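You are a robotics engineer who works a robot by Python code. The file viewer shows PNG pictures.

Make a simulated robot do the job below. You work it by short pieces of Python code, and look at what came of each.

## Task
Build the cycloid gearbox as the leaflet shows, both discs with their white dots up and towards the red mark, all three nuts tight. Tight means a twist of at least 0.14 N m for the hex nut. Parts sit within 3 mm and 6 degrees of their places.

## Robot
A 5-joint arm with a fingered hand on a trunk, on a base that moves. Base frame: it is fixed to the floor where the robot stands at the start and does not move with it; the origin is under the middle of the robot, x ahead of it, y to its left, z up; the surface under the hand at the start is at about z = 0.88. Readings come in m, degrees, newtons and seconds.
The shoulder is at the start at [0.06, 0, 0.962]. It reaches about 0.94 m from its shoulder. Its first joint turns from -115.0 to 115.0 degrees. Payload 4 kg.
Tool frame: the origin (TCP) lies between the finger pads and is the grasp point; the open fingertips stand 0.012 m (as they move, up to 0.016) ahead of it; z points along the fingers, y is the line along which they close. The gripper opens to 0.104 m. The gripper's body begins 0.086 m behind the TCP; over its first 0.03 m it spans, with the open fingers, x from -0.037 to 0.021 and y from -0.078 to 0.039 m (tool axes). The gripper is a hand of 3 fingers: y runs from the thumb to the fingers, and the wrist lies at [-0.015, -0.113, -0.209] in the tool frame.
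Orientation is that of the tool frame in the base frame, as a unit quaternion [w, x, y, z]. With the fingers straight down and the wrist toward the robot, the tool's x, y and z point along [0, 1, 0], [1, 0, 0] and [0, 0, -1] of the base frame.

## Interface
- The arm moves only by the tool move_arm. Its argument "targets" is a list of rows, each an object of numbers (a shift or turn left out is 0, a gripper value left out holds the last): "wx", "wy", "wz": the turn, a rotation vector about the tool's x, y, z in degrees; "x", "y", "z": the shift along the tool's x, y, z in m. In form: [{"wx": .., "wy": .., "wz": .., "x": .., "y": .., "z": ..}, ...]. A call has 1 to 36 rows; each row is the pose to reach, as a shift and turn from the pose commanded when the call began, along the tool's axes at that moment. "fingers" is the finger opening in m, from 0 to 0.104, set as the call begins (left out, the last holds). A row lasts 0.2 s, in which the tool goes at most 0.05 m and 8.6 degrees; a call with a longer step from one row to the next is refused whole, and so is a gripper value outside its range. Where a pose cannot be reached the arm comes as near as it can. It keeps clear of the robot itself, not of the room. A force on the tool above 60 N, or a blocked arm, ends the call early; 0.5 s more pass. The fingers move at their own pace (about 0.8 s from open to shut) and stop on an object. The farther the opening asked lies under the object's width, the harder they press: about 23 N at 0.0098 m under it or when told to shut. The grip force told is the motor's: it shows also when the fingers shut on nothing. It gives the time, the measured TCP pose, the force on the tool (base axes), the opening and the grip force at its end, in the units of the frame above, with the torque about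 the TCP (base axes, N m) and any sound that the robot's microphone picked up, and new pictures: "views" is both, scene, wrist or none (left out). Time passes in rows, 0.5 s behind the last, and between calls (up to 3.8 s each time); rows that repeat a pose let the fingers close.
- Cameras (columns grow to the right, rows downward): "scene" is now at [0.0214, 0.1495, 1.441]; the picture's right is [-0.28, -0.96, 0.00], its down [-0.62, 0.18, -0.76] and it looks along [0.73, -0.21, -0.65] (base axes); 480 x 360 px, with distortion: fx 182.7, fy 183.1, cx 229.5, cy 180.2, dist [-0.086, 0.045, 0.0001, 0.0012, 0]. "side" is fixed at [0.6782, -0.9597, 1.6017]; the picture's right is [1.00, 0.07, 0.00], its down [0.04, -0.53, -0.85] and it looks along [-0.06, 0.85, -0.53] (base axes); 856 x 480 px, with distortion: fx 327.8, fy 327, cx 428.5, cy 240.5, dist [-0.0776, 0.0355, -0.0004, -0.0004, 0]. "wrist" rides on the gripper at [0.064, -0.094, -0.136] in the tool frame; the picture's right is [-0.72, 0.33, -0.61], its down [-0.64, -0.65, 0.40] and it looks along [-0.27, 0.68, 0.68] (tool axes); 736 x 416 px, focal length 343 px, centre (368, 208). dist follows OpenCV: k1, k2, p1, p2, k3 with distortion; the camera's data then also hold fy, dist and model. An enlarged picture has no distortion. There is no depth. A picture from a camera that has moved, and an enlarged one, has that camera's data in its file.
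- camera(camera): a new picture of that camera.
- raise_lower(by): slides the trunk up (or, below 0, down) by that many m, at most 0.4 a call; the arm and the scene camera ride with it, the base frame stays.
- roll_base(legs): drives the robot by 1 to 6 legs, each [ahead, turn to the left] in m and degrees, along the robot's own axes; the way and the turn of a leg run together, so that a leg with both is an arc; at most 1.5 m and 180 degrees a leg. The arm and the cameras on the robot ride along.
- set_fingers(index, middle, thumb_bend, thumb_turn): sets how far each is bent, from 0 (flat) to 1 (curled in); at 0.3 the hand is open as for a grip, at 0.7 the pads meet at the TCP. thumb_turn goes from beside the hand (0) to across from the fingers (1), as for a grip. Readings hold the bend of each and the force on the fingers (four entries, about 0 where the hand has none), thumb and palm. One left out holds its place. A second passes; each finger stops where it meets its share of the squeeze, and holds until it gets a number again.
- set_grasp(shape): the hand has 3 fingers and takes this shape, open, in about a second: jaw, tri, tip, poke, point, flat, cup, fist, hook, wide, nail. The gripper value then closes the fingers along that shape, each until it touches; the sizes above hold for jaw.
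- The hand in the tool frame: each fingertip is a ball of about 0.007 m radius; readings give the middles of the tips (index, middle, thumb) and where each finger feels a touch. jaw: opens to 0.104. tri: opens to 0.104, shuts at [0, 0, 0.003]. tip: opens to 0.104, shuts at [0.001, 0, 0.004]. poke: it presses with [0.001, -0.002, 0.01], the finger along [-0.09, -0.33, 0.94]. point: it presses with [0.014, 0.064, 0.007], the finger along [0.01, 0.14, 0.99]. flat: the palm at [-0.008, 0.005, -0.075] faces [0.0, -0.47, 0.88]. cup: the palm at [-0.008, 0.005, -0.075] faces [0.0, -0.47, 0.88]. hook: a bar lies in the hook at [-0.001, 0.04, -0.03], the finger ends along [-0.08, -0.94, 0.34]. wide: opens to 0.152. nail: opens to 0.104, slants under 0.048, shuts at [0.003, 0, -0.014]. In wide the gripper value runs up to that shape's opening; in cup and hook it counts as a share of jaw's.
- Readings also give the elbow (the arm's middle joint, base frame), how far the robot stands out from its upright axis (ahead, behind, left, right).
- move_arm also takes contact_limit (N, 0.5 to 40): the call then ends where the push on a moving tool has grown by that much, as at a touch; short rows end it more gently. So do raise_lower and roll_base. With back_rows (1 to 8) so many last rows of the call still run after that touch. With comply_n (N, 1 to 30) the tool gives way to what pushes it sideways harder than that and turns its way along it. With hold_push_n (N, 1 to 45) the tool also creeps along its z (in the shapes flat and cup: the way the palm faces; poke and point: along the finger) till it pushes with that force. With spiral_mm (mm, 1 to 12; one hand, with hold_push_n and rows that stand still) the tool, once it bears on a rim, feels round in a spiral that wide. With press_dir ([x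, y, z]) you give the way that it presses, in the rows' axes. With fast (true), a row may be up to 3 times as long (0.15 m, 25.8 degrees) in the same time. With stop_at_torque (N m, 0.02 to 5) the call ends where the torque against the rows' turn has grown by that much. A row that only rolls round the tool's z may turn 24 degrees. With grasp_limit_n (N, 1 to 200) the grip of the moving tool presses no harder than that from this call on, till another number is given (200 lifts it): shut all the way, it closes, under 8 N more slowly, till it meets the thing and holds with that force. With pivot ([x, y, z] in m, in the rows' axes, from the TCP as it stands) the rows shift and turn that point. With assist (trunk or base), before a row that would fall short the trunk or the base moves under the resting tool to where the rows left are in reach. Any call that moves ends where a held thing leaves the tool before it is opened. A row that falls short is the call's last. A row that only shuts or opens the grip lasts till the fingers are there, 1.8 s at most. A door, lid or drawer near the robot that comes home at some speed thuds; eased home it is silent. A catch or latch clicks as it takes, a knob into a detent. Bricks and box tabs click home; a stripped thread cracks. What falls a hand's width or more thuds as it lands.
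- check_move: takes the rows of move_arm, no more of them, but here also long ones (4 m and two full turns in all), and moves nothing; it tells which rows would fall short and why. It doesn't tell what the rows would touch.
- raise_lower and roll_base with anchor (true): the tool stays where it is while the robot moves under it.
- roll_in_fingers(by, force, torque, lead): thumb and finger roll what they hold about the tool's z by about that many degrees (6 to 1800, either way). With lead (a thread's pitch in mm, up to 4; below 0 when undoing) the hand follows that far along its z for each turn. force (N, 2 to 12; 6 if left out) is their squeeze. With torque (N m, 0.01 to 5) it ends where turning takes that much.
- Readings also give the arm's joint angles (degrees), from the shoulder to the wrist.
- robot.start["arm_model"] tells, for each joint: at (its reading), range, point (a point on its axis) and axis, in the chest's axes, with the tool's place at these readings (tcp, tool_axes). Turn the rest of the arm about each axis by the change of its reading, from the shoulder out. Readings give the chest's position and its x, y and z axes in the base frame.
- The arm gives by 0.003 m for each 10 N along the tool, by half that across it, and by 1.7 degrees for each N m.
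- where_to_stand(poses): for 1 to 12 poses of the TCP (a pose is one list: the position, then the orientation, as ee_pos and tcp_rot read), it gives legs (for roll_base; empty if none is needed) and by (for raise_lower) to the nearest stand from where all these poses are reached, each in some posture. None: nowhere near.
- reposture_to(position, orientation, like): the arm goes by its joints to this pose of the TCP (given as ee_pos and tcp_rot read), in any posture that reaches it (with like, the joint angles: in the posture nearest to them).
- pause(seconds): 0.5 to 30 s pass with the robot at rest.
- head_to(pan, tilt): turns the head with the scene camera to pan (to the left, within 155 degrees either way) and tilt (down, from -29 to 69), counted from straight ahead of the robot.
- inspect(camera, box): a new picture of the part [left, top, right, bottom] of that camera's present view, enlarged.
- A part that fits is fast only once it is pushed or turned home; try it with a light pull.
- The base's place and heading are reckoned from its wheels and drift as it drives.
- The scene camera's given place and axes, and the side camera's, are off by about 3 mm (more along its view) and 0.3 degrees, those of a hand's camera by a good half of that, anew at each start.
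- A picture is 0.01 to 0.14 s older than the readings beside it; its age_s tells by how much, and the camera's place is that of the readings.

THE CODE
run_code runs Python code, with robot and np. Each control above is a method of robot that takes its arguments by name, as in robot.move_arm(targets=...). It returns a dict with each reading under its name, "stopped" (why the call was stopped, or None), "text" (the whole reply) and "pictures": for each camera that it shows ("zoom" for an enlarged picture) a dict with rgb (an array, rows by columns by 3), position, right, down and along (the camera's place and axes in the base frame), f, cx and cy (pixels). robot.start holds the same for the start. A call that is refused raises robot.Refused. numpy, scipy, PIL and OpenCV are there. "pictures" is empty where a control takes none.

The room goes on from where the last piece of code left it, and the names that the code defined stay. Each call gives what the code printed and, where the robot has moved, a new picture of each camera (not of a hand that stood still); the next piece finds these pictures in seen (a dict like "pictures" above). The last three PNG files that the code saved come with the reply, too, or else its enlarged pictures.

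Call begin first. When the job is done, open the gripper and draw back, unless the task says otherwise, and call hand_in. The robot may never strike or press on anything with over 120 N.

Request:
begin()

```text
The code runs in /workdir/runs/start0.
clock: 0.0
ee_pos: [0.4898, -0.2628, 1.2032]
tcp_rot: [-0.002, 0.883, 0.469, 0.004]
wrist_force: [0.3, -0.7, 0.2]
torque: [0.0, 0.01, -0.02]
opening: 0.1036
grasp_force: 0.1
shape: jaw
bend: [0.3, 0.3, 0.3, 0.97]
finger forces: [0.0, 0.0, 0.0, 0.0, 0.0, 0.0]
fingertips: [[0.0059, 0.0578, 0.0037], [-0.0107, 0.0588, 0.0041], [0.0, -0.0596, 0.0016]]
joint angles: [33.3, 2.5, 0.0, 75.1, 0.0, 65.4, 0.9]
elbow: [0.105, -0.0311, 1.2987]
trunk travel left (down, up): [-0.475, 0.515]
robot x, y, heading: [-0.0001, -0.0043, -0.2]
stands out: [0.553, 0.286, 0.326, 0.326]
chest position: [0.0004, -0.0004, 0.9611]
chest axes: [[1.0, 0.0, 0.0], [0.0, 1.0, 0.0], [0.0, 0.0, 1.0]]
head pan, tilt: [-16.0, 40.4]
at 0 s; pictures: scene, wrist, side
```

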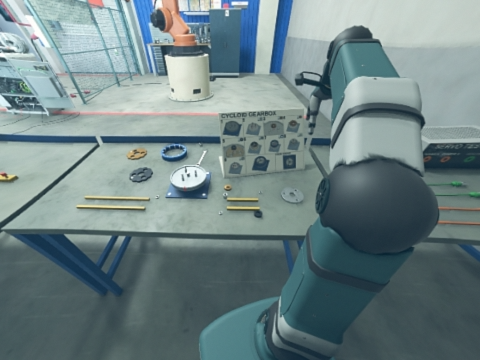

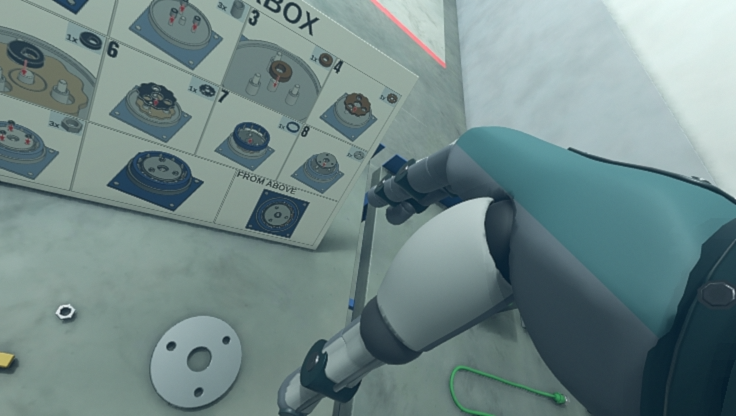

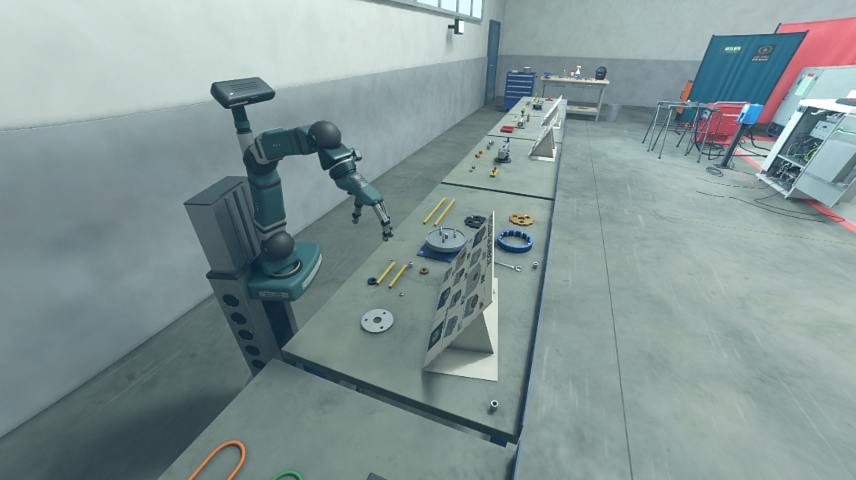

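```python
import json
print(robot.start.keys())
print(robot.start['arm_model'])
for k,v in robot.start['pictures'].items():
    print(k,{a:(b if a!='rgb' else b.shape) for a,b in v.items()})
r=robot.inspect(camera='scene',box=[215,100,315,185])
r2=robot.inspect(camera='scene',box=[115,135,245,215])
r3=robot.inspect(camera='wrist',box=[0,0,420,260])
print(r['text'])
```

```text
dict_keys(['stopped', 'text', 'clock', 'ee_pos', 'tcp_rot', 'wrist_force', 'torque', 'opening', 'grasp_force', 'shape', 'bend', 'finger forces', 'fingertips', 'joint angles', 'elbow', 'trunk travel left (down, up)', 'robot x, y, heading', 'stands out', 'chest position', 'chest axes', 'head pan, tilt', 'pictures', 'arm_model'])
{'at': [33.26, 2.48, 0.0, 75.15, 0.0, 65.38, 0.9], 'range': [[-112.0, 112.0], [-18.0, 155.0], [0.0, 0.0], [2.0, 147.0], [0.0, 0.0], [-115.0, 115.0], [-172.0, 172.0]], 'point': [[0.06, 0.0, -0.0999], [0.06, 0.0, 0.0001], [0.0637, -0.0024, 0.1018], [0.1035, -0.0286, 0.3375], [0.1895, -0.085, 0.3983], [0.3864, -0.2142, 0.45], [0.4217, -0.2373, 0.3941]], 'axis': [[0.0, 0.0, -1.0], [0.5485, 0.8362, 0.0], [0.0, 0.0, 0.0], [0.5485, 0.8362, 0.0], [0.0, 0.0, 0.0], [0.5485, 0.8362, 0.0], [0.5031, -0.33, -0.7987]], 'slides': [False, False, False, False, False, False, False], 'tcp': [0.49, -0.2634, 0.2409], 'tool_axes': [[0.559, 0.8291, 0.0095], [0.8292, -0.559, -0.0002], [0.0052, 0.008, -1.0]]}
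scene {'position': array([0.0214, 0.1495, 1.441 ]), 'right': array([-0.276 , -0.9612,  0.    ]), 'down': array([-0.6235,  0.179 , -0.761 ]), 'along': array([ 0.7315, -0.2101, -0.6487]), 'f': 182.7, 'cx': 229.5, 'cy': 180.2, 'fy': 183.1, 'dist': array([-0.086 ,  0.045 ,  0.0001,  0.0012,  0.    ]), 'model': 'radial', 'age_s': 0.039, 'rgb': (360, 480, 3)}
wrist {'position': array([ 0.4465, -0.1585,  1.3378]), 'right': array([-0.135, -0.784,  0.606]), 'down': array([-0.897 , -0.1631, -0.4108]), 'along': array([ 0.4208, -0.5991, -0.6812]), 'f': 343.1, 'cx': 368.0, 'cy': 208.0, 'age_s': 0.026, 'rgb': (416, 736, 3)}
side {'position': array([ 0.6782, -0.9597,  1.6017]), 'right': array([0.9977, 0.068 , 0.    ]), 'down': array([ 0.0359, -0.5259, -0.8498]), 'along': array([-0.0578,  0.8478, -0.5271]), 'f': 327.8, 'cx': 428.5, 'cy': 240.5, 'fy': 327.0, 'dist': array([-0.0776,  0.0355, -0.0004, -0.0004,  0.    ]), 'model': 'radial', 'age_s': 0.041, 'rgb': (480, 856, 3)}
4.11 times; it has an f, cx and cy of its own
at 0 s; pictures: 002_zoom.png, 003_zoom.png, 004_zoom.png
```

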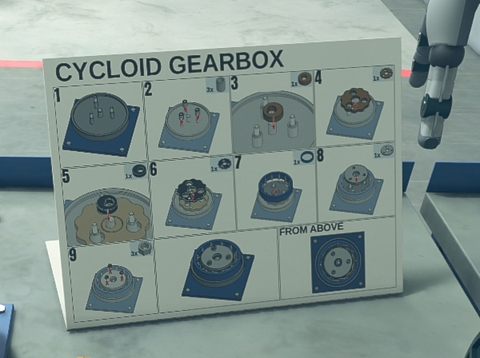

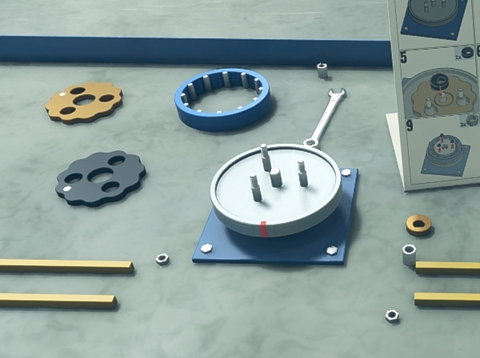

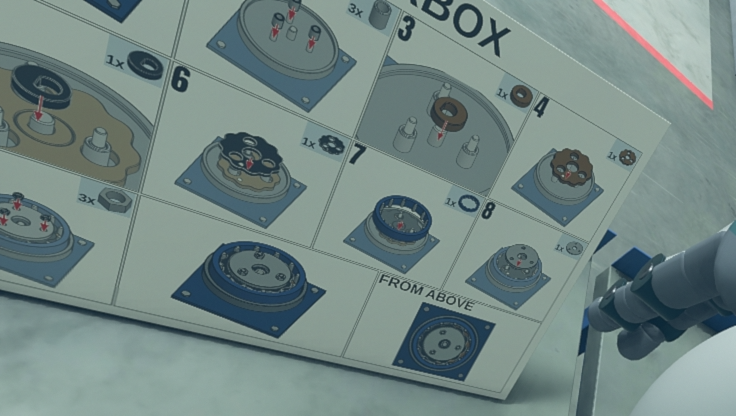

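```python
from PIL import Image
import cv2
def save(name,rgb,s=1):
    im=Image.fromarray(np.asarray(rgb).astype(np.uint8))
    if s!=1: im=im.resize((int(im.width*s),int(im.height*s)),Image.LANCZOS)
    im.save(name)
def zoom(cam,box):
    return robot.inspect(camera=cam,box=[int(b) for b in box])['pictures']['zoom']
a=zoom('wrist',[110,0,233,70]);b=zoom('wrist',[210,30,333,110]);c=zoom('wrist',[0,20,123,120]);d=zoom('wrist',[100,70,223,140])
e=zoom('wrist',[295,60,418,140]);f=zoom('wrist',[200,105,345,190]);g=zoom('wrist',[90,140,220,215]);h=zoom('wrist',[0,110,100,185])
for x in (a,b,c,d,e,f,g,h): print(x['rgb'].shape)
def tile(ims,cols):
    H=max(i.shape[0] for i in ims);W=max(i.shape[1] for i in ims)
    rows=(len(ims)+cols-1)//cols
    o=np.zeros((H*rows,W*cols,3),np.uint8)
    for k,i in enumerate(ims):
        o[(k//cols)*H:(k//cols)*H+i.shape[0],(k%cols)*W:(k%cols)*W+i.shape[1]]=i
    return o
save('t1.png',tile([x['rgb'] for x in (a,b,c,d)],2))
save('t2.png',tile([x['rgb'] for x in (e,f,g,h)],2))
```

```text
(416, 736, 3)
(416, 736, 3)
(416, 736, 3)
(416, 736, 3)
(416, 736, 3)
(416, 736, 3)
(416, 736, 3)
(416, 736, 3)
at 0 s; pictures: t1.png, t2.png
```

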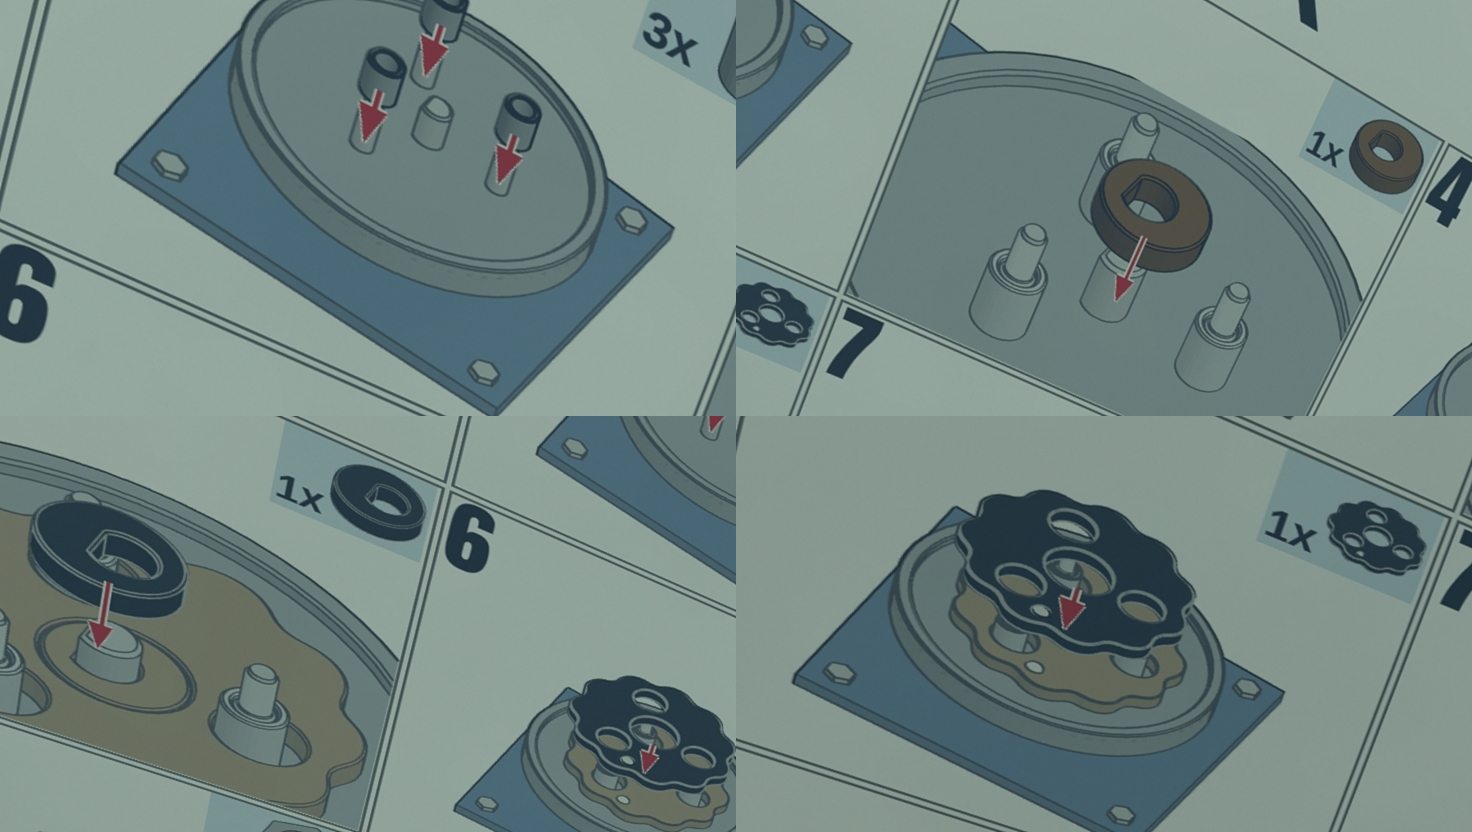

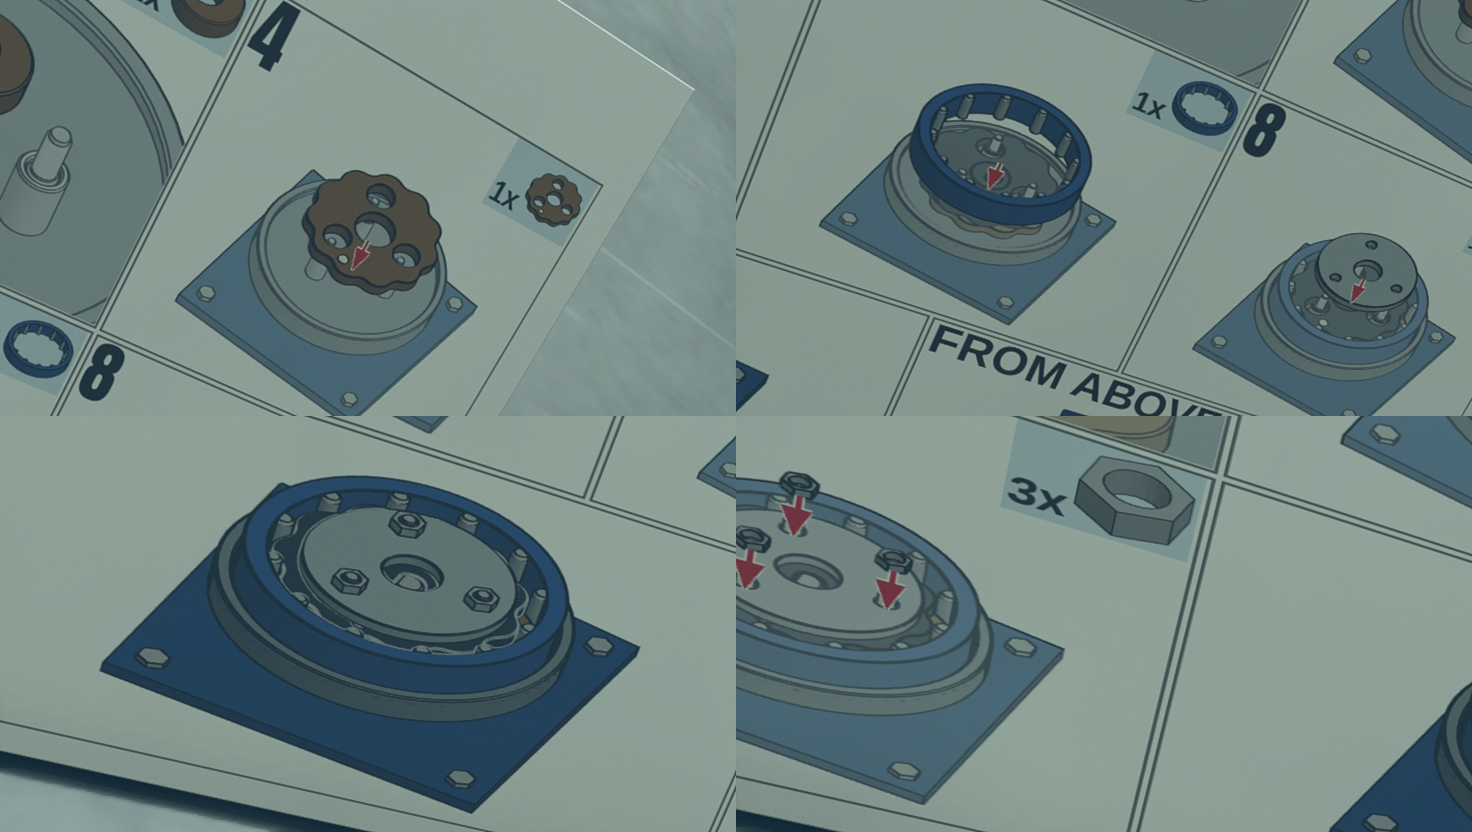

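```python
ims=[zoom('scene',b)['rgb'] for b in ([150,150,230,210],[115,135,195,195],[205,170,285,230],[250,160,330,220],[70,170,170,245],[170,130,250,190])]
save('t1.png',tile(ims,3))
ims=[zoom('side',b)['rgb'] for b in ([400,195,543,275],[350,245,493,325],[440,200,583,280],[420,345,563,425])]
save('t2.png',tile(ims,2))
save('t3.png',zoom('wrist',[230,170,353,245])['rgb'])
```

```text
at 0 s; pictures: t1.png, t2.png, t3.png
```

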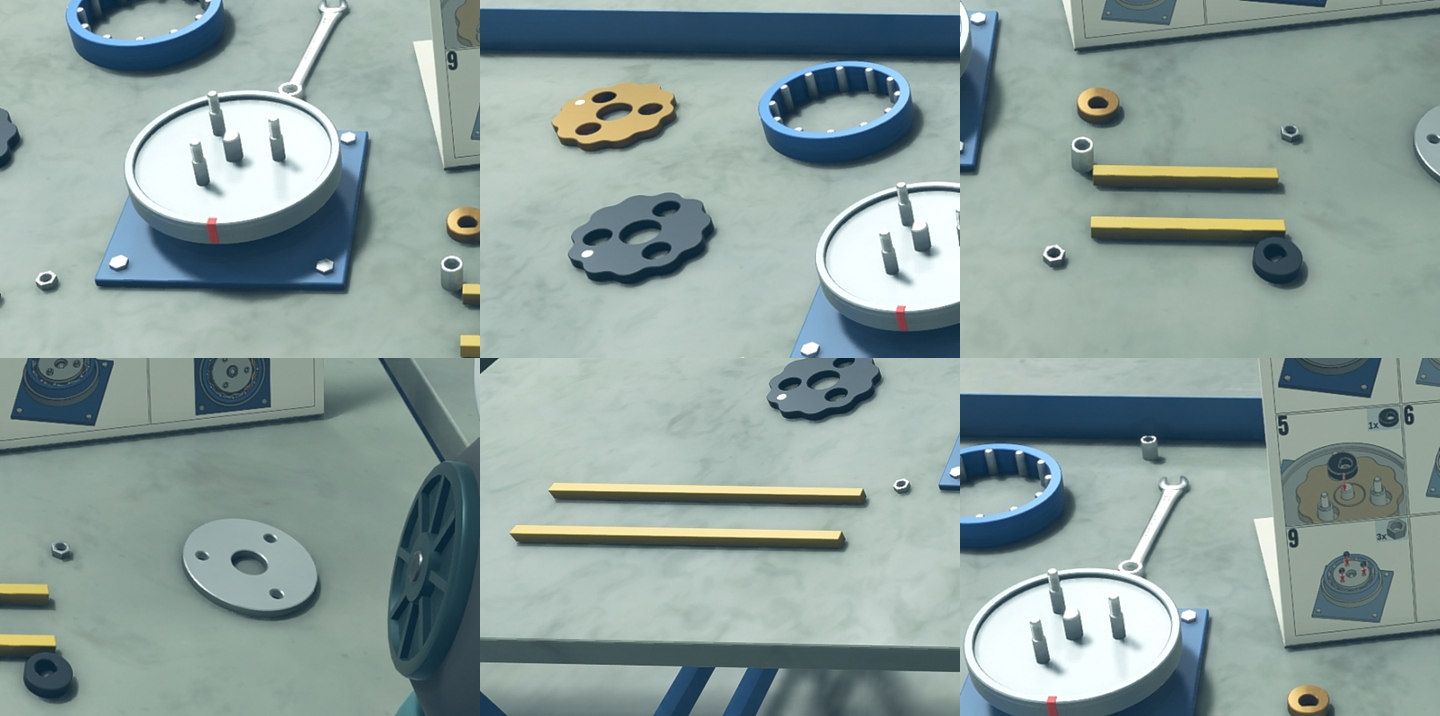

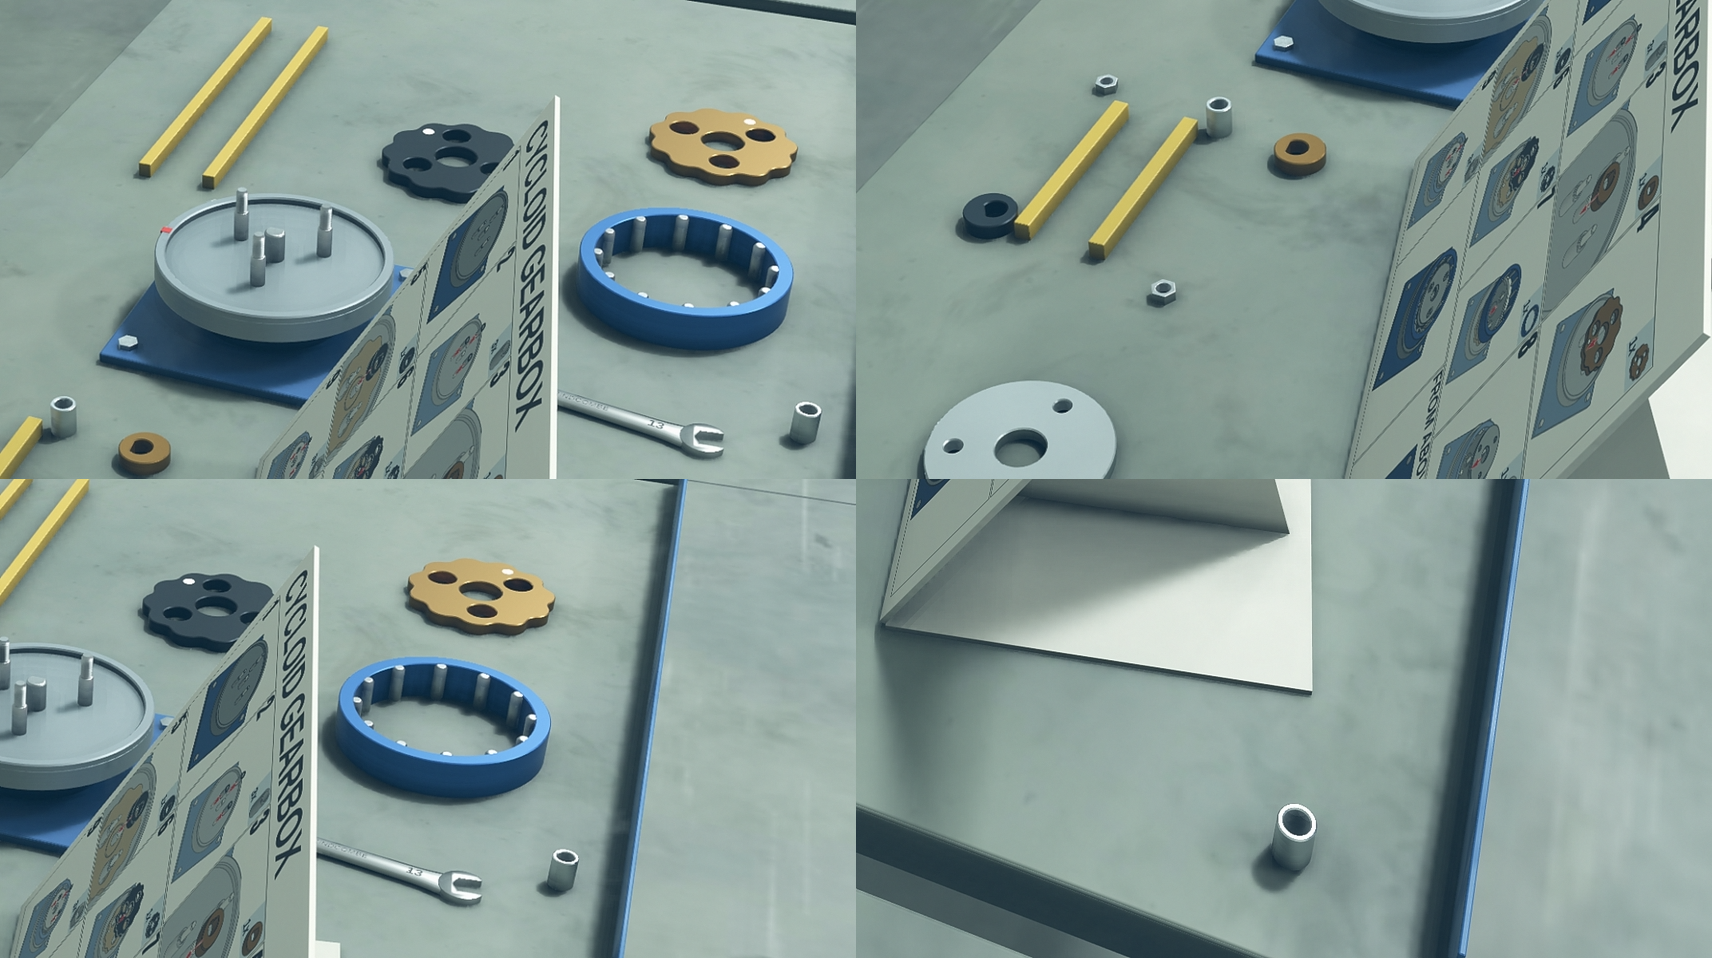

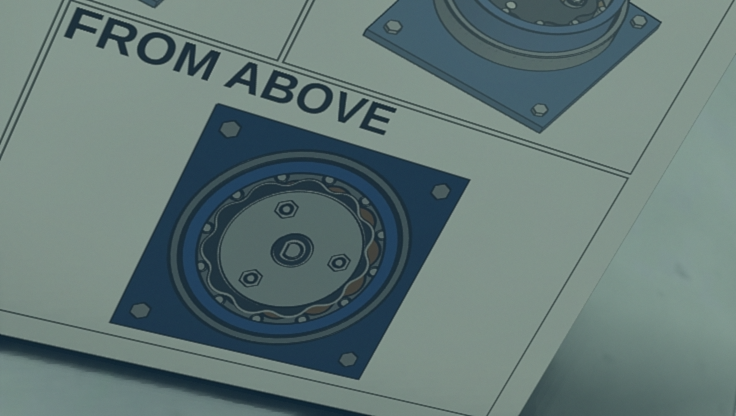

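```python
from scipy.spatial.transform import Rotation as Rot
from scipy.optimize import least_squares
np.set_printoptions(precision=4,suppress=True,linewidth=160)
def ray(p,u,v):
    fy=p.get('fy',p['f'])
    if 'dist' in p and p['dist'] is not None:
        K=np.array([[p['f'],0,p['cx']],[0,fy,p['cy']],[0,0,1]])
        xy=cv2.undistortPoints(np.array([[[u,v]]],float),K,np.array(p['dist'],float))[0,0]
    else: xy=np.array([(u-p['cx'])/p['f'],(v-p['cy'])/fy])
    d=xy[0]*np.array(p['right'])+xy[1]*np.array(p['down'])+np.array(p['along'])
    return d/np.linalg.norm(d)
def bp(p,u,v,z):
    d=ray(p,u,v);o=np.array(p['position']);return o+d*(z-o[2])/d[2]
def proj(p,X):
    X=np.atleast_2d(X)-np.array(p['position'])
    z=X@p['along'];x=X@p['right']/z;y=X@p['down']/z
    if 'dist' in p and p['dist'] is not None:
        k1,k2,p1,p2,k3=p['dist'];r2=x*x+y*y;k=1+k1*r2+k2*r2*r2+k3*r2**3
        x,y=x*k+2*p1*x*y+p2*(r2+2*x*x),y*k+p1*(r2+2*y*y)+2*p2*x*y
    return np.stack([x*p['f']+p['cx'],y*p.get('fy',p['f'])+p['cy']],1)
def tri(obs):
    A=np.zeros((3,3));b=np.zeros(3)
    for p,u,v in obs:
        d=ray(p,u,v);M=np.eye(3)-np.outer(d,d);A+=M;b+=M@np.array(p['position'])
    X=np.linalg.solve(A,b)
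    return X,[float(np.linalg.norm(np.cross(X-p['position'],ray(p,u,v)))) for p,u,v in obs]
S=robot.start['pictures']['scene'];D=robot.start['pictures']['side']
def zs(box,u,v): return (box[0]+u/6,box[1]+v/6)
z1=zoom('scene',[150,150,230,210]);print({a:b for a,b in z1.items() if a!='rgb'})
z2=zoom('side',[400,195,543,275]);z3=zoom('scene',[205,170,285,230]);z4=zoom('side',[350,245,493,325]);z5=zoom('scene',[115,135,195,195]);z6=zoom('side',[440,200,583,280]);z7=zoom('scene',[170,130,250,190]);z8=zoom('side',[420,345,563,425]);z9=zoom('scene',[250,160,330,220])
print('pin far',tri([(z1,213,94),(z2,326,208)]))
print('pin left',tri([(z1,196,143),(z2,242,190)]))
print('pin right',tri([(z1,274,120),(z2,259,236)]))
print('shaft',tri([(z1,232,136),(z2,275,231)]))
print('red',tri([(z1,212,221),(z2,166,230)]))
print('bolt',tri([(z1,324,265),(z2,128,341)]))
print('sleeve1',tri([(z3,122,145),(z4,362,103)]))
print('ocam',tri([(z3,138,101),(z4,442,146)]))
print('bcam',tri([(z3,316,254),(z4,138,207)]))
print('nut1',tri([(z3,94,253),(z4,250,81)]))
print('nut2',tri([(z3,330,130),(z4,306,288)]))
print('cover',tri([(z9,250,204),(z4,165,447)]))
print('odisc',tri([(z5,135,110),(z2,722,141)]))
print('bdisc',tri([(z5,162,231),(z2,455,156)]))
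print('odot',tri([(z5,100,102),(z2,749,122)]))
print('bdot',tri([(z5,107,254),(z2,428,131)]))
print('sleeve2',tri([(z7,189,81),(z2,808,409)]))
print('sleeve3',bp(z8,441,341,0.90))
print('nut3',bp(z1,47,278,0.886))
print('ring',bp(z5,355,100,0.90),bp(z5,278,108,0.90),bp(z5,433,92,0.90))
print('table front',bp(S,20,230,.88),bp(S,300,234,.88))
print('leaflet',bp(S,222,178,.88),bp(S,305,170,.88),bp(z8,455,213,.88), tri([(S,219,113),(D,494,211)]))
print('table back',bp(D,545,275,.88),bp(D,520,440,.88))
```

```text
{'position': array([0.0214, 0.1495, 1.441 ]), 'right': array([-0.276 , -0.9612,  0.    ]), 'down': array([-0.6235,  0.179 , -0.761 ]), 'along': array([ 0.7315, -0.2101, -0.6487]), 'f': 1073.9, 'cx': 476.4, 'cy': 180.1, 'age_s': 0.039}
pin far (array([0.7067, 0.1576, 0.964 ]), [0.002507301035635715, 0.0025073010356355735])
pin left (array([0.6501, 0.1752, 0.9648]), [0.0017449927240998655, 0.0017449927240997965])
pin right (array([0.6633, 0.1181, 0.9635]), [0.001905615282931704, 0.0019056152829317768])
shaft (array([0.6731, 0.1499, 0.9485]), [0.001522440716502013, 0.0015224407165021065])
red (array([0.5995, 0.1734, 0.9332]), [0.0023281271763584996, 0.0023281271763588643])
bolt (array([0.5796, 0.1021, 0.8893]), [0.002593396325663586, 0.002593396325663562])
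sleeve1 (array([0.5462, 0.0158, 0.8993]), [0.0021083173968609397, 0.0021083173968608026])
ocam (array([ 0.5982, -0.0106,  0.8886]), [0.0023109827630789317, 0.0023109827630791134])
bcam (array([ 0.4256, -0.0824,  0.8884]), [0.0018389020955234083, 0.0018389020955235035])
nut1 (array([0.4688, 0.0556, 0.8845]), [0.0023277928746676608, 0.0023277928746677063])
nut2 (array([ 0.5331, -0.14  ,  0.8838]), [0.002883088221005293, 0.0028830882210050444])
cover (array([ 0.4793, -0.2669,  0.8854]), [0.0023301970377096848, 0.002330197037709831])
odisc (array([1.0209, 0.4189, 0.8882]), [0.003388683011792311, 0.003388683011792321])
bdisc (array([0.8095, 0.3772, 0.8886]), [0.002606733195924341, 0.0026067331959243865])
odot (array([1.0484, 0.4546, 0.8874]), [0.0032421971374009396, 0.0032421971374012215])
bdot (array([0.7905, 0.4186, 0.888 ]), [0.002491384425181797, 0.0024913844251820594])
sleeve2 (array([1.0077, 0.0431, 0.8978]), [0.0025102306512885435, 0.0025102306512882738])
sleeve3 [ 0.7996 -0.5243  0.9   ]
nut3 [0.6281 0.2968 0.886 ]
ring [0.9661 0.2095 0.9   ] [0.9716 0.2823 0.9   ] [0.9602 0.1341 0.9   ]
table front [0.5964 0.7869 0.88  ] [ 0.3011 -0.1922  0.88  ]
leaflet [ 0.6796 -0.0021  0.88  ] [ 0.6245 -0.4269  0.88  ] [ 0.8153 -0.4526  0.88  ] (array([ 0.8204, -0.0306,  1.1419]), [0.000284217066989287, 0.00028421706698942927])
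table back [ 1.0339 -0.0063  0.88  ] [ 0.8495 -0.5949  0.88  ]
at 0 s; pictures: 030_zoom.png, 031_zoom.png, 032_zoom.png
```

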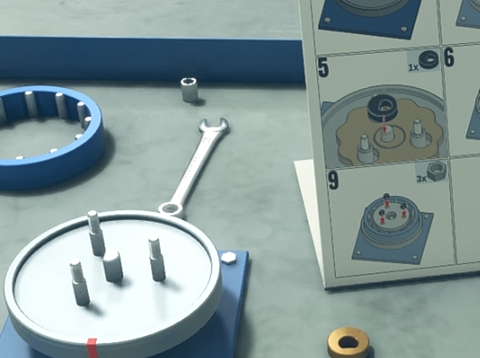

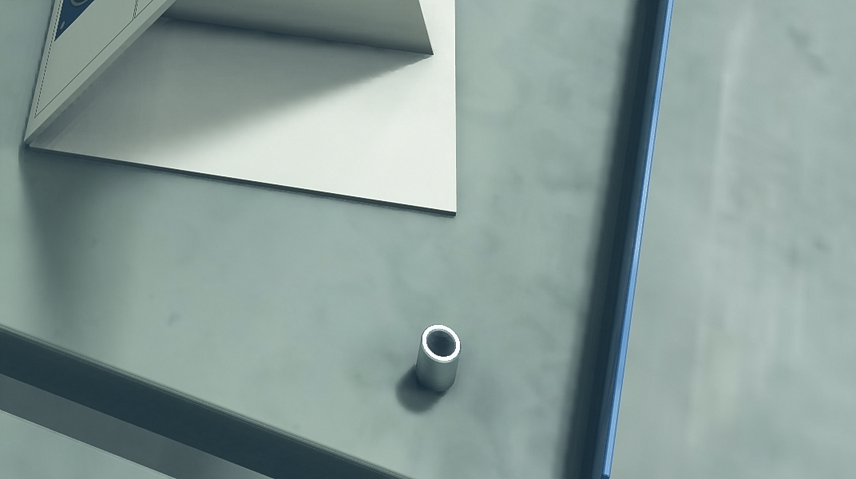

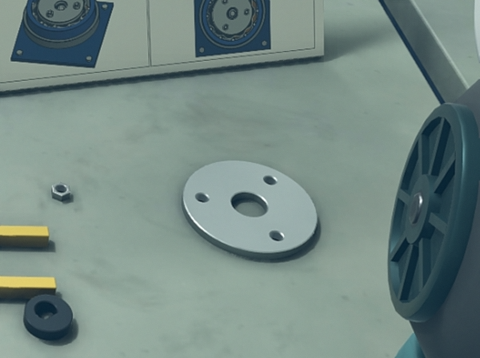

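```python
AM=robot.start['arm_model']
def q2R(q): return Rot.from_quat([q[1],q[2],q[3],q[0]]).as_matrix()
def R2q(R):
    q=Rot.from_matrix(R).as_quat();return [q[3],q[0],q[1],q[2]]
def orth(R):
    U,_,V=np.linalg.svd(R);return U@V
TA=np.array(AM['tool_axes']);print(TA, q2R(robot.start['tcp_rot']).T)
def fk_chest(q):
    p=np.array(AM['tcp']);R=orth(TA.T)
    for i in (6,5,3,1,0):
        ax=np.array(AM['axis'][i]);ax=ax/np.linalg.norm(ax);c=np.array(AM['point'][i])
        Q=Rot.from_rotvec(ax*np.radians(q[i]-AM['at'][i])).as_matrix()
        p=c+Q@(p-c);R=Q@R
    return p,R
q=list(AM['at']);q[0]=0;q[6]=0
print(fk_chest(q))
r=robot.pause(seconds=0.5);print(r['text'])
save('t1.png',zoom('side',[150,60,430,420])['rgb'])
r=robot.head_to(pan=10,tilt=65)
save('t2.png',r['pictures']['scene']['rgb'],2)
```

```text
[[ 0.559   0.8291  0.0095]
 [ 0.8292 -0.559  -0.0002]
 [ 0.0052  0.008  -1.    ]] [[ 0.5599  0.8285  0.0089]
 [ 0.8285 -0.5599  0.0002]
 [ 0.0052  0.0073 -1.    ]]
(array([0.5638, 0.015 , 0.2408]), array([[ 0.0001,  1.    , -0.0001],
       [ 1.    , -0.0001,  0.0001],
       [ 0.0001, -0.0001, -1.    ]]))
clock: 0.5
ee_pos: [0.4897, -0.2628, 1.2032]
tcp_rot: [-0.002, 0.883, 0.469, 0.004]
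wrist_force: [0.4, 0.7, 0.0]
mean force: [0.38, -0.3, -0.23]
torque: [-0.01, -0.01, 0.03]
opening: 0.1036
grasp_force: 0.0
shape: jaw
bend: [0.3, 0.3, 0.3, 0.97]
finger forces: [0.0, 0.0, 0.0, 0.1, 0.1, 0.1]
fingertips: [[0.0059, 0.0578, 0.0037], [-0.0107, 0.0588, 0.0041], [0.0, -0.0596, 0.0016]]
joint angles: [33.3, 2.5, 0.0, 75.2, 0.0, 65.4, 0.9]
elbow: [0.1023, -0.0297, 1.301]
trunk travel left (down, up): [-0.475, 0.515]
robot x, y, heading: [-0.0001, -0.0043, -0.2]
stands out: [0.553, 0.286, 0.326, 0.326]
chest position: [0.0004, -0.0004, 0.9611]
chest axes: [[1.0, 0.0, 0.0], [0.0, 1.0, 0.0], [0.0, 0.0, 1.0]]
head pan, tilt: [-16.0, 40.4]
at 2 s; pictures: scene, wrist, side, t1.png, t2.png
```

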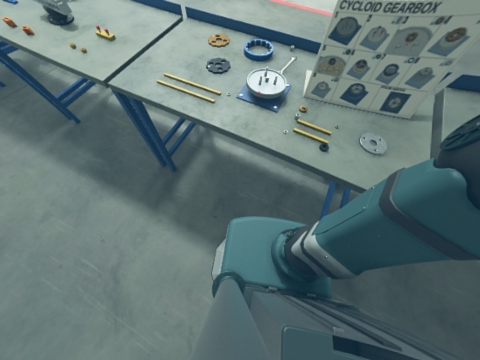

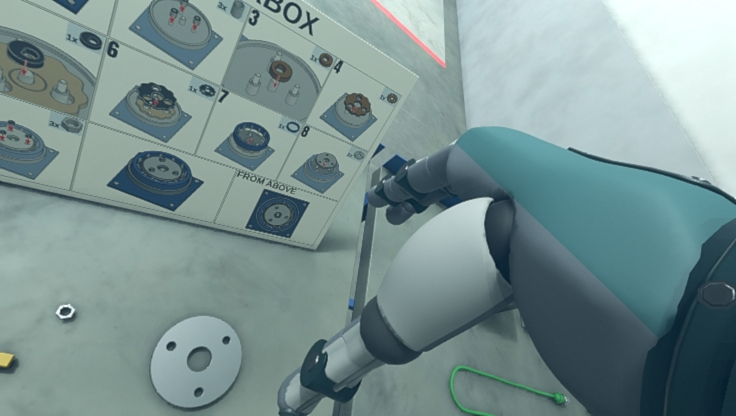

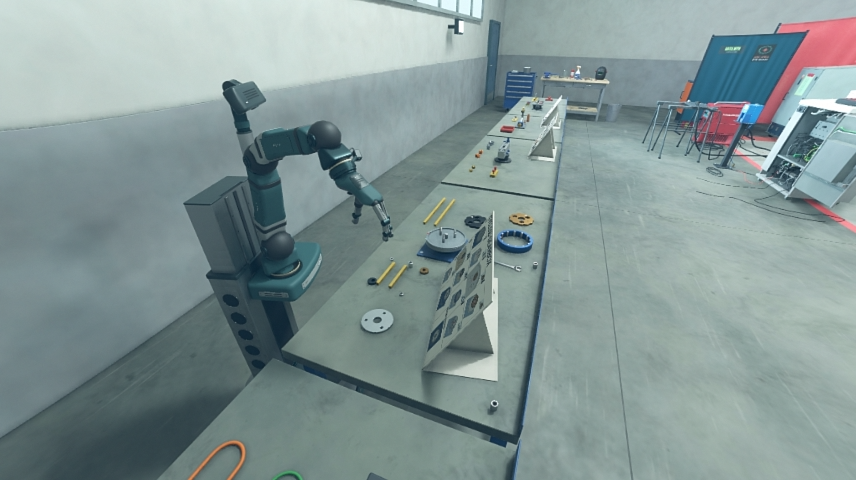

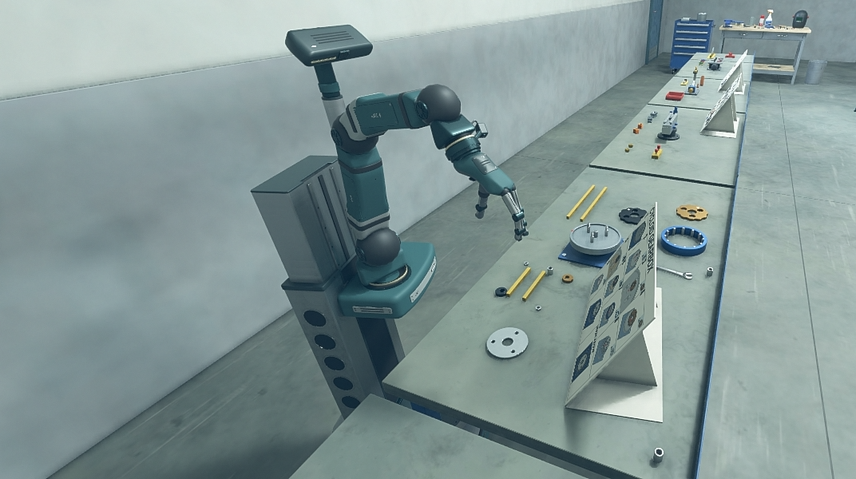

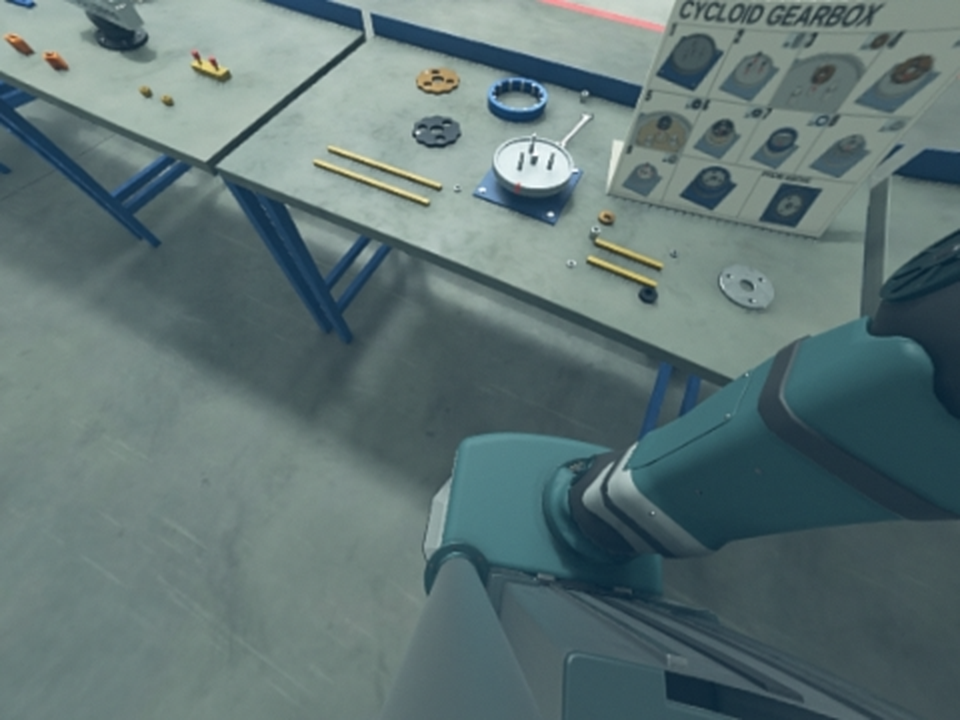

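```python
R0=np.array([[0,1,0],[1,0,0],[0,0,-1.]])
WT=np.array([-0.015,-0.1134,-0.2092]);RAX=np.array([0,0.6017,0.7987]);RAX/=np.linalg.norm(RAX)
def Rz(a): return Rot.from_euler('z',a,degrees=True).as_matrix()
def Ry(a): return Rot.from_euler('y',a,degrees=True).as_matrix()
last=r
def upd(r):
    global last
    if 'ee_pos' in r: last=r
    return r
def P(): return np.array(last['ee_pos'],float)
def RR(): return q2R(last['tcp_rot'])
def j1():
    c=np.array(last['chest position']);ax=np.array(last['chest axes'])
    return c+0.06*ax[0]
def Rfor(pos,pitch=0,roll=0,J=None):
    J=j1() if J is None else J
    Rl=Ry(-pitch)@R0@Rot.from_rotvec(RAX*np.radians(roll)).as_matrix()
    w=Rl@WT;d=np.array(pos)[:2]-J[:2];r_=np.linalg.norm(d)
    az=np.degrees(np.arctan2(d[1],d[0])-np.arcsin(-w[1]/r_))
    return Rz(az)@Rl,az
def cur_pr():
    R=RR();a=R@RAX;w=P()+R@WT;d=w[:2]-j1()[:2];az=np.degrees(np.arctan2(d[1],d[0]))
    al=Rz(-az)@a;pitch=np.degrees(np.arctan2(al[0],-al[2]))-np.degrees(np.arctan2(RAX[1],RAX[2]))
    M=(Ry(-pitch)@R0).T@Rz(-az)@R;roll=np.degrees(Rot.from_matrix(M).as_rotvec()@RAX)
    return pitch,roll,az
def joints(pos,pitch=0,roll=0,J=None):
    J=j1() if J is None else J
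    R,az=Rfor(pos,pitch,roll,J);w=np.array(pos)+R@WT-J
    r_=np.hypot(w[0],w[1]);h=w[2];L1,L2=0.3415,0.3566;d=np.hypot(r_,h)
    if d>L1+L2: return None
    el=np.degrees(np.arccos((d*d-L1*L1-L2*L2)/(2*L1*L2)))
    a=np.degrees(np.arctan2(r_,h))-np.degrees(np.arctan2(L2*np.sin(np.radians(el)),L1+L2*np.cos(np.radians(el))))
    q2=a-(8.76-2.48);q4=el+12.3
    return np.array([az,q2,q4,143-pitch-q2-q4,roll])
def row(p0,Rc,p,R):
    d=Rc.T@(np.array(p)-p0);w=np.degrees(Rot.from_matrix(Rc.T@R).as_rotvec())
    return dict(x=float(d[0]),y=float(d[1]),z=float(d[2]),wx=float(w[0]),wy=float(w[1]),wz=float(w[2]))
def brief(r):
    pr=cur_pr()
    print('t',r['clock'],'pos',np.array(r['ee_pos']),'pitch/roll/az %.1f %.1f %.1f'%pr,'F',r.get('mean force',r['wrist_force']),'op',r['opening'],'gf',r['grasp_force'],'STOP:' if r['stopped'] else '',r['stopped'] or '', r.get('sound',''))
def goto(pos,pitch=0,roll=0,step=0.03,astep=6,hold=0,quiet=False,**kw):
    pos=np.array(pos,float)
    while True:
        p0=P();Rc=RR();pi0,ro0,az0=cur_pr();R1,az1=Rfor(pos,pitch,roll)
        ang=abs(pitch-pi0)+abs(roll-ro0)+abs((az1-az0+180)%360-180)
        n=int(max(1,np.ceil(np.linalg.norm(pos-p0)/step),np.ceil(ang/astep)))
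        rows=[]
        for k in range(1,n+1):
            s=k/n;p=p0+s*(pos-p0);R,_=Rfor(p,pi0+s*(pitch-pi0),ro0+s*(roll-ro0));rows.append(row(p0,Rc,p,R))
        rows+= [rows[-1]]*hold
        more=len(rows)>36
        r=upd(robot.move_arm(targets=rows[:36],**kw))
        if not more or r['stopped']: break
    if not quiet: brief(r)
    return r
print(cur_pr(),joints(P(),0,0.9))
print(joints([0.60,0.10,1.10],-20),joints([0.60,0.10,1.10],0))
r=goto([0.52,0.05,1.20]);print(r['text'])
```

```text
(np.float64(0.015436323658214235), np.float64(1.0313428228405819), np.float64(-33.145190443189385)) [-33.1995   2.3687  75.0855  65.5458   0.9   ]
[ 8.9741 22.6298 61.1956 79.1746  0.    ] [ 8.9741  7.0971 86.3729 49.53    0.    ]
t 4.5 pos [0.5198 0.0479 1.198 ] pitch/roll/az -0.0 -0.2 4.3 F [0.9, 0.8, -0.6] op 0.1036 gf 0.1   
clock: 4.5
ee_pos: [0.5198, 0.0479, 1.198]
tcp_rot: [0.002, 0.68, 0.733, -0.002]
wrist_force: [0.9, 0.8, -0.6]
torque: [-0.01, -0.03, 0.0]
opening: 0.1036
grasp_force: 0.1
shape: jaw
bend: [0.3, 0.3, 0.3, 0.97]
finger forces: [0.1, 0.0, 0.0, 0.0, 0.1, 0.0]
fingertips: [[0.0059, 0.0578, 0.0037], [-0.0107, 0.0588, 0.0041], [0.0, -0.0596, 0.0016]]
joint angles: [-4.1, -5.1, 0.0, 84.1, 0.0, 64.0, -0.3]
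elbow: [0.0667, -0.0006, 1.3029]
joints allow a turn about the tool's z of: [0.0, 0.0]
trunk travel left (down, up): [-0.475, 0.515]
robot x, y, heading: [-0.0001, -0.0043, -0.2]
stands out: [0.596, 0.286, 0.326, 0.326]
chest position: [0.0003, -0.0005, 0.9611]
chest axes: [[1.0, 0.0, 0.0001], [0.0, 1.0, 0.0001], [-0.0001, -0.0001, 1.0]]
head pan, tilt: [9.9, 65.1]
at 4 s; pictures: scene, wrist, side
```

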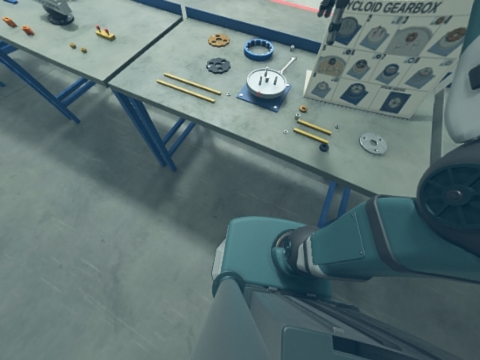

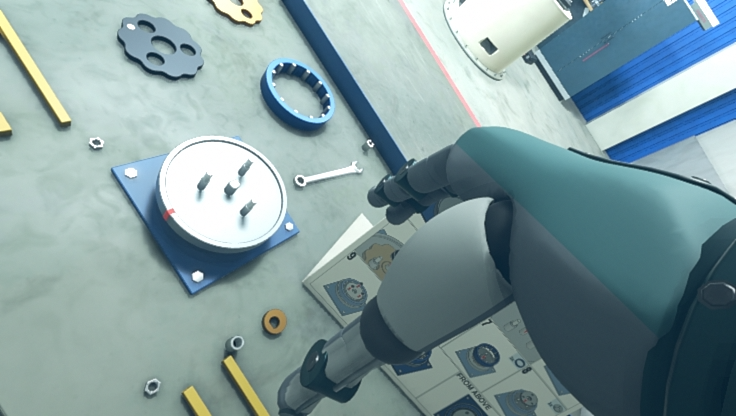

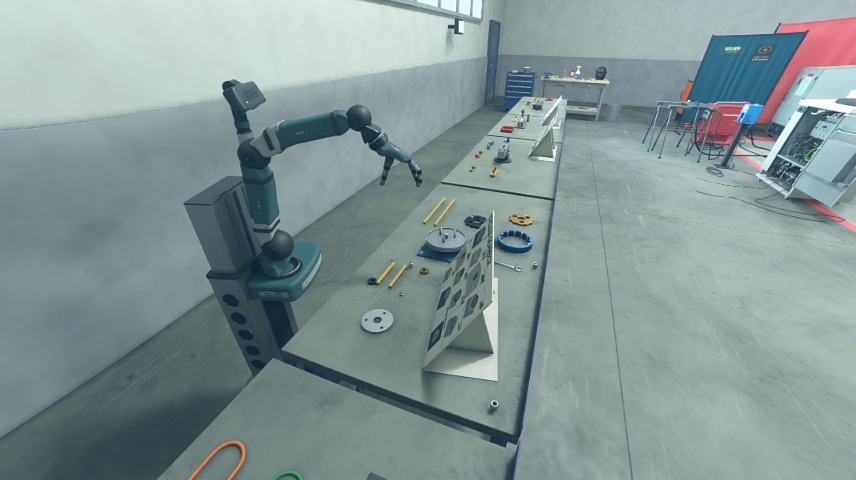

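```python
def cam(c='wrist'): return robot.camera(camera=c)['pictures'][c]
def zat(c,X,half=None,p=None):
    p=cam(c) if p is None else p
    H,W=p['rgb'].shape[:2];u,v=proj(p,X)[0]
    hw=W/12 if half is None else half;hh=hw*H/W
    u=min(max(u,hw),W-hw);v=min(max(v,hh),H-hh)
    return zoom(c,[round(u-hw),round(v-hh),round(u+hw),round(v+hh)])
B0=np.array([0.673,0.150,0.93])
print(joints([0.69,0.10,1.06],-22))
goto([0.60,0.11,1.12],-10)
goto([0.69,0.10,1.06],-22,hold=2)
wA=cam();zA=zat('wrist',B0,140);zA2=zat('wrist',B0+[0,0,0.015],62)
save('t1.png',zA['rgb'],2);save('t2.png',zA2['rgb'],2)
print({a:b for a,b in zA2.items() if a!='rgb'})
```

```text
[ 7.72   51.2781 19.4864 94.2355  0.    ]
t 6.0 pos [0.5976 0.1131 1.1221] pitch/roll/az -9.8 0.4 10.4 F [0.1, 0.0, 0.1] op 0.1036 gf 0.1   
t 7.7 pos [0.6907 0.1015 1.059 ] pitch/roll/az -22.4 0.1 7.8 F [0.22, 0.02, -0.05] op 0.1039 gf 0.0   
{'position': array([0.6475, 0.1586, 1.2198]), 'right': array([ 0.6269, -0.6399,  0.4444]), 'down': array([-0.6641, -0.7372, -0.1247]), 'along': array([ 0.4074, -0.2169, -0.8871]), 'f': 2036.4, 'cx': 1169.3, 'cy': 18.1, 'age_s': 0.036}
at 8 s; pictures: scene, wrist, side, t1.png, t2.png
```

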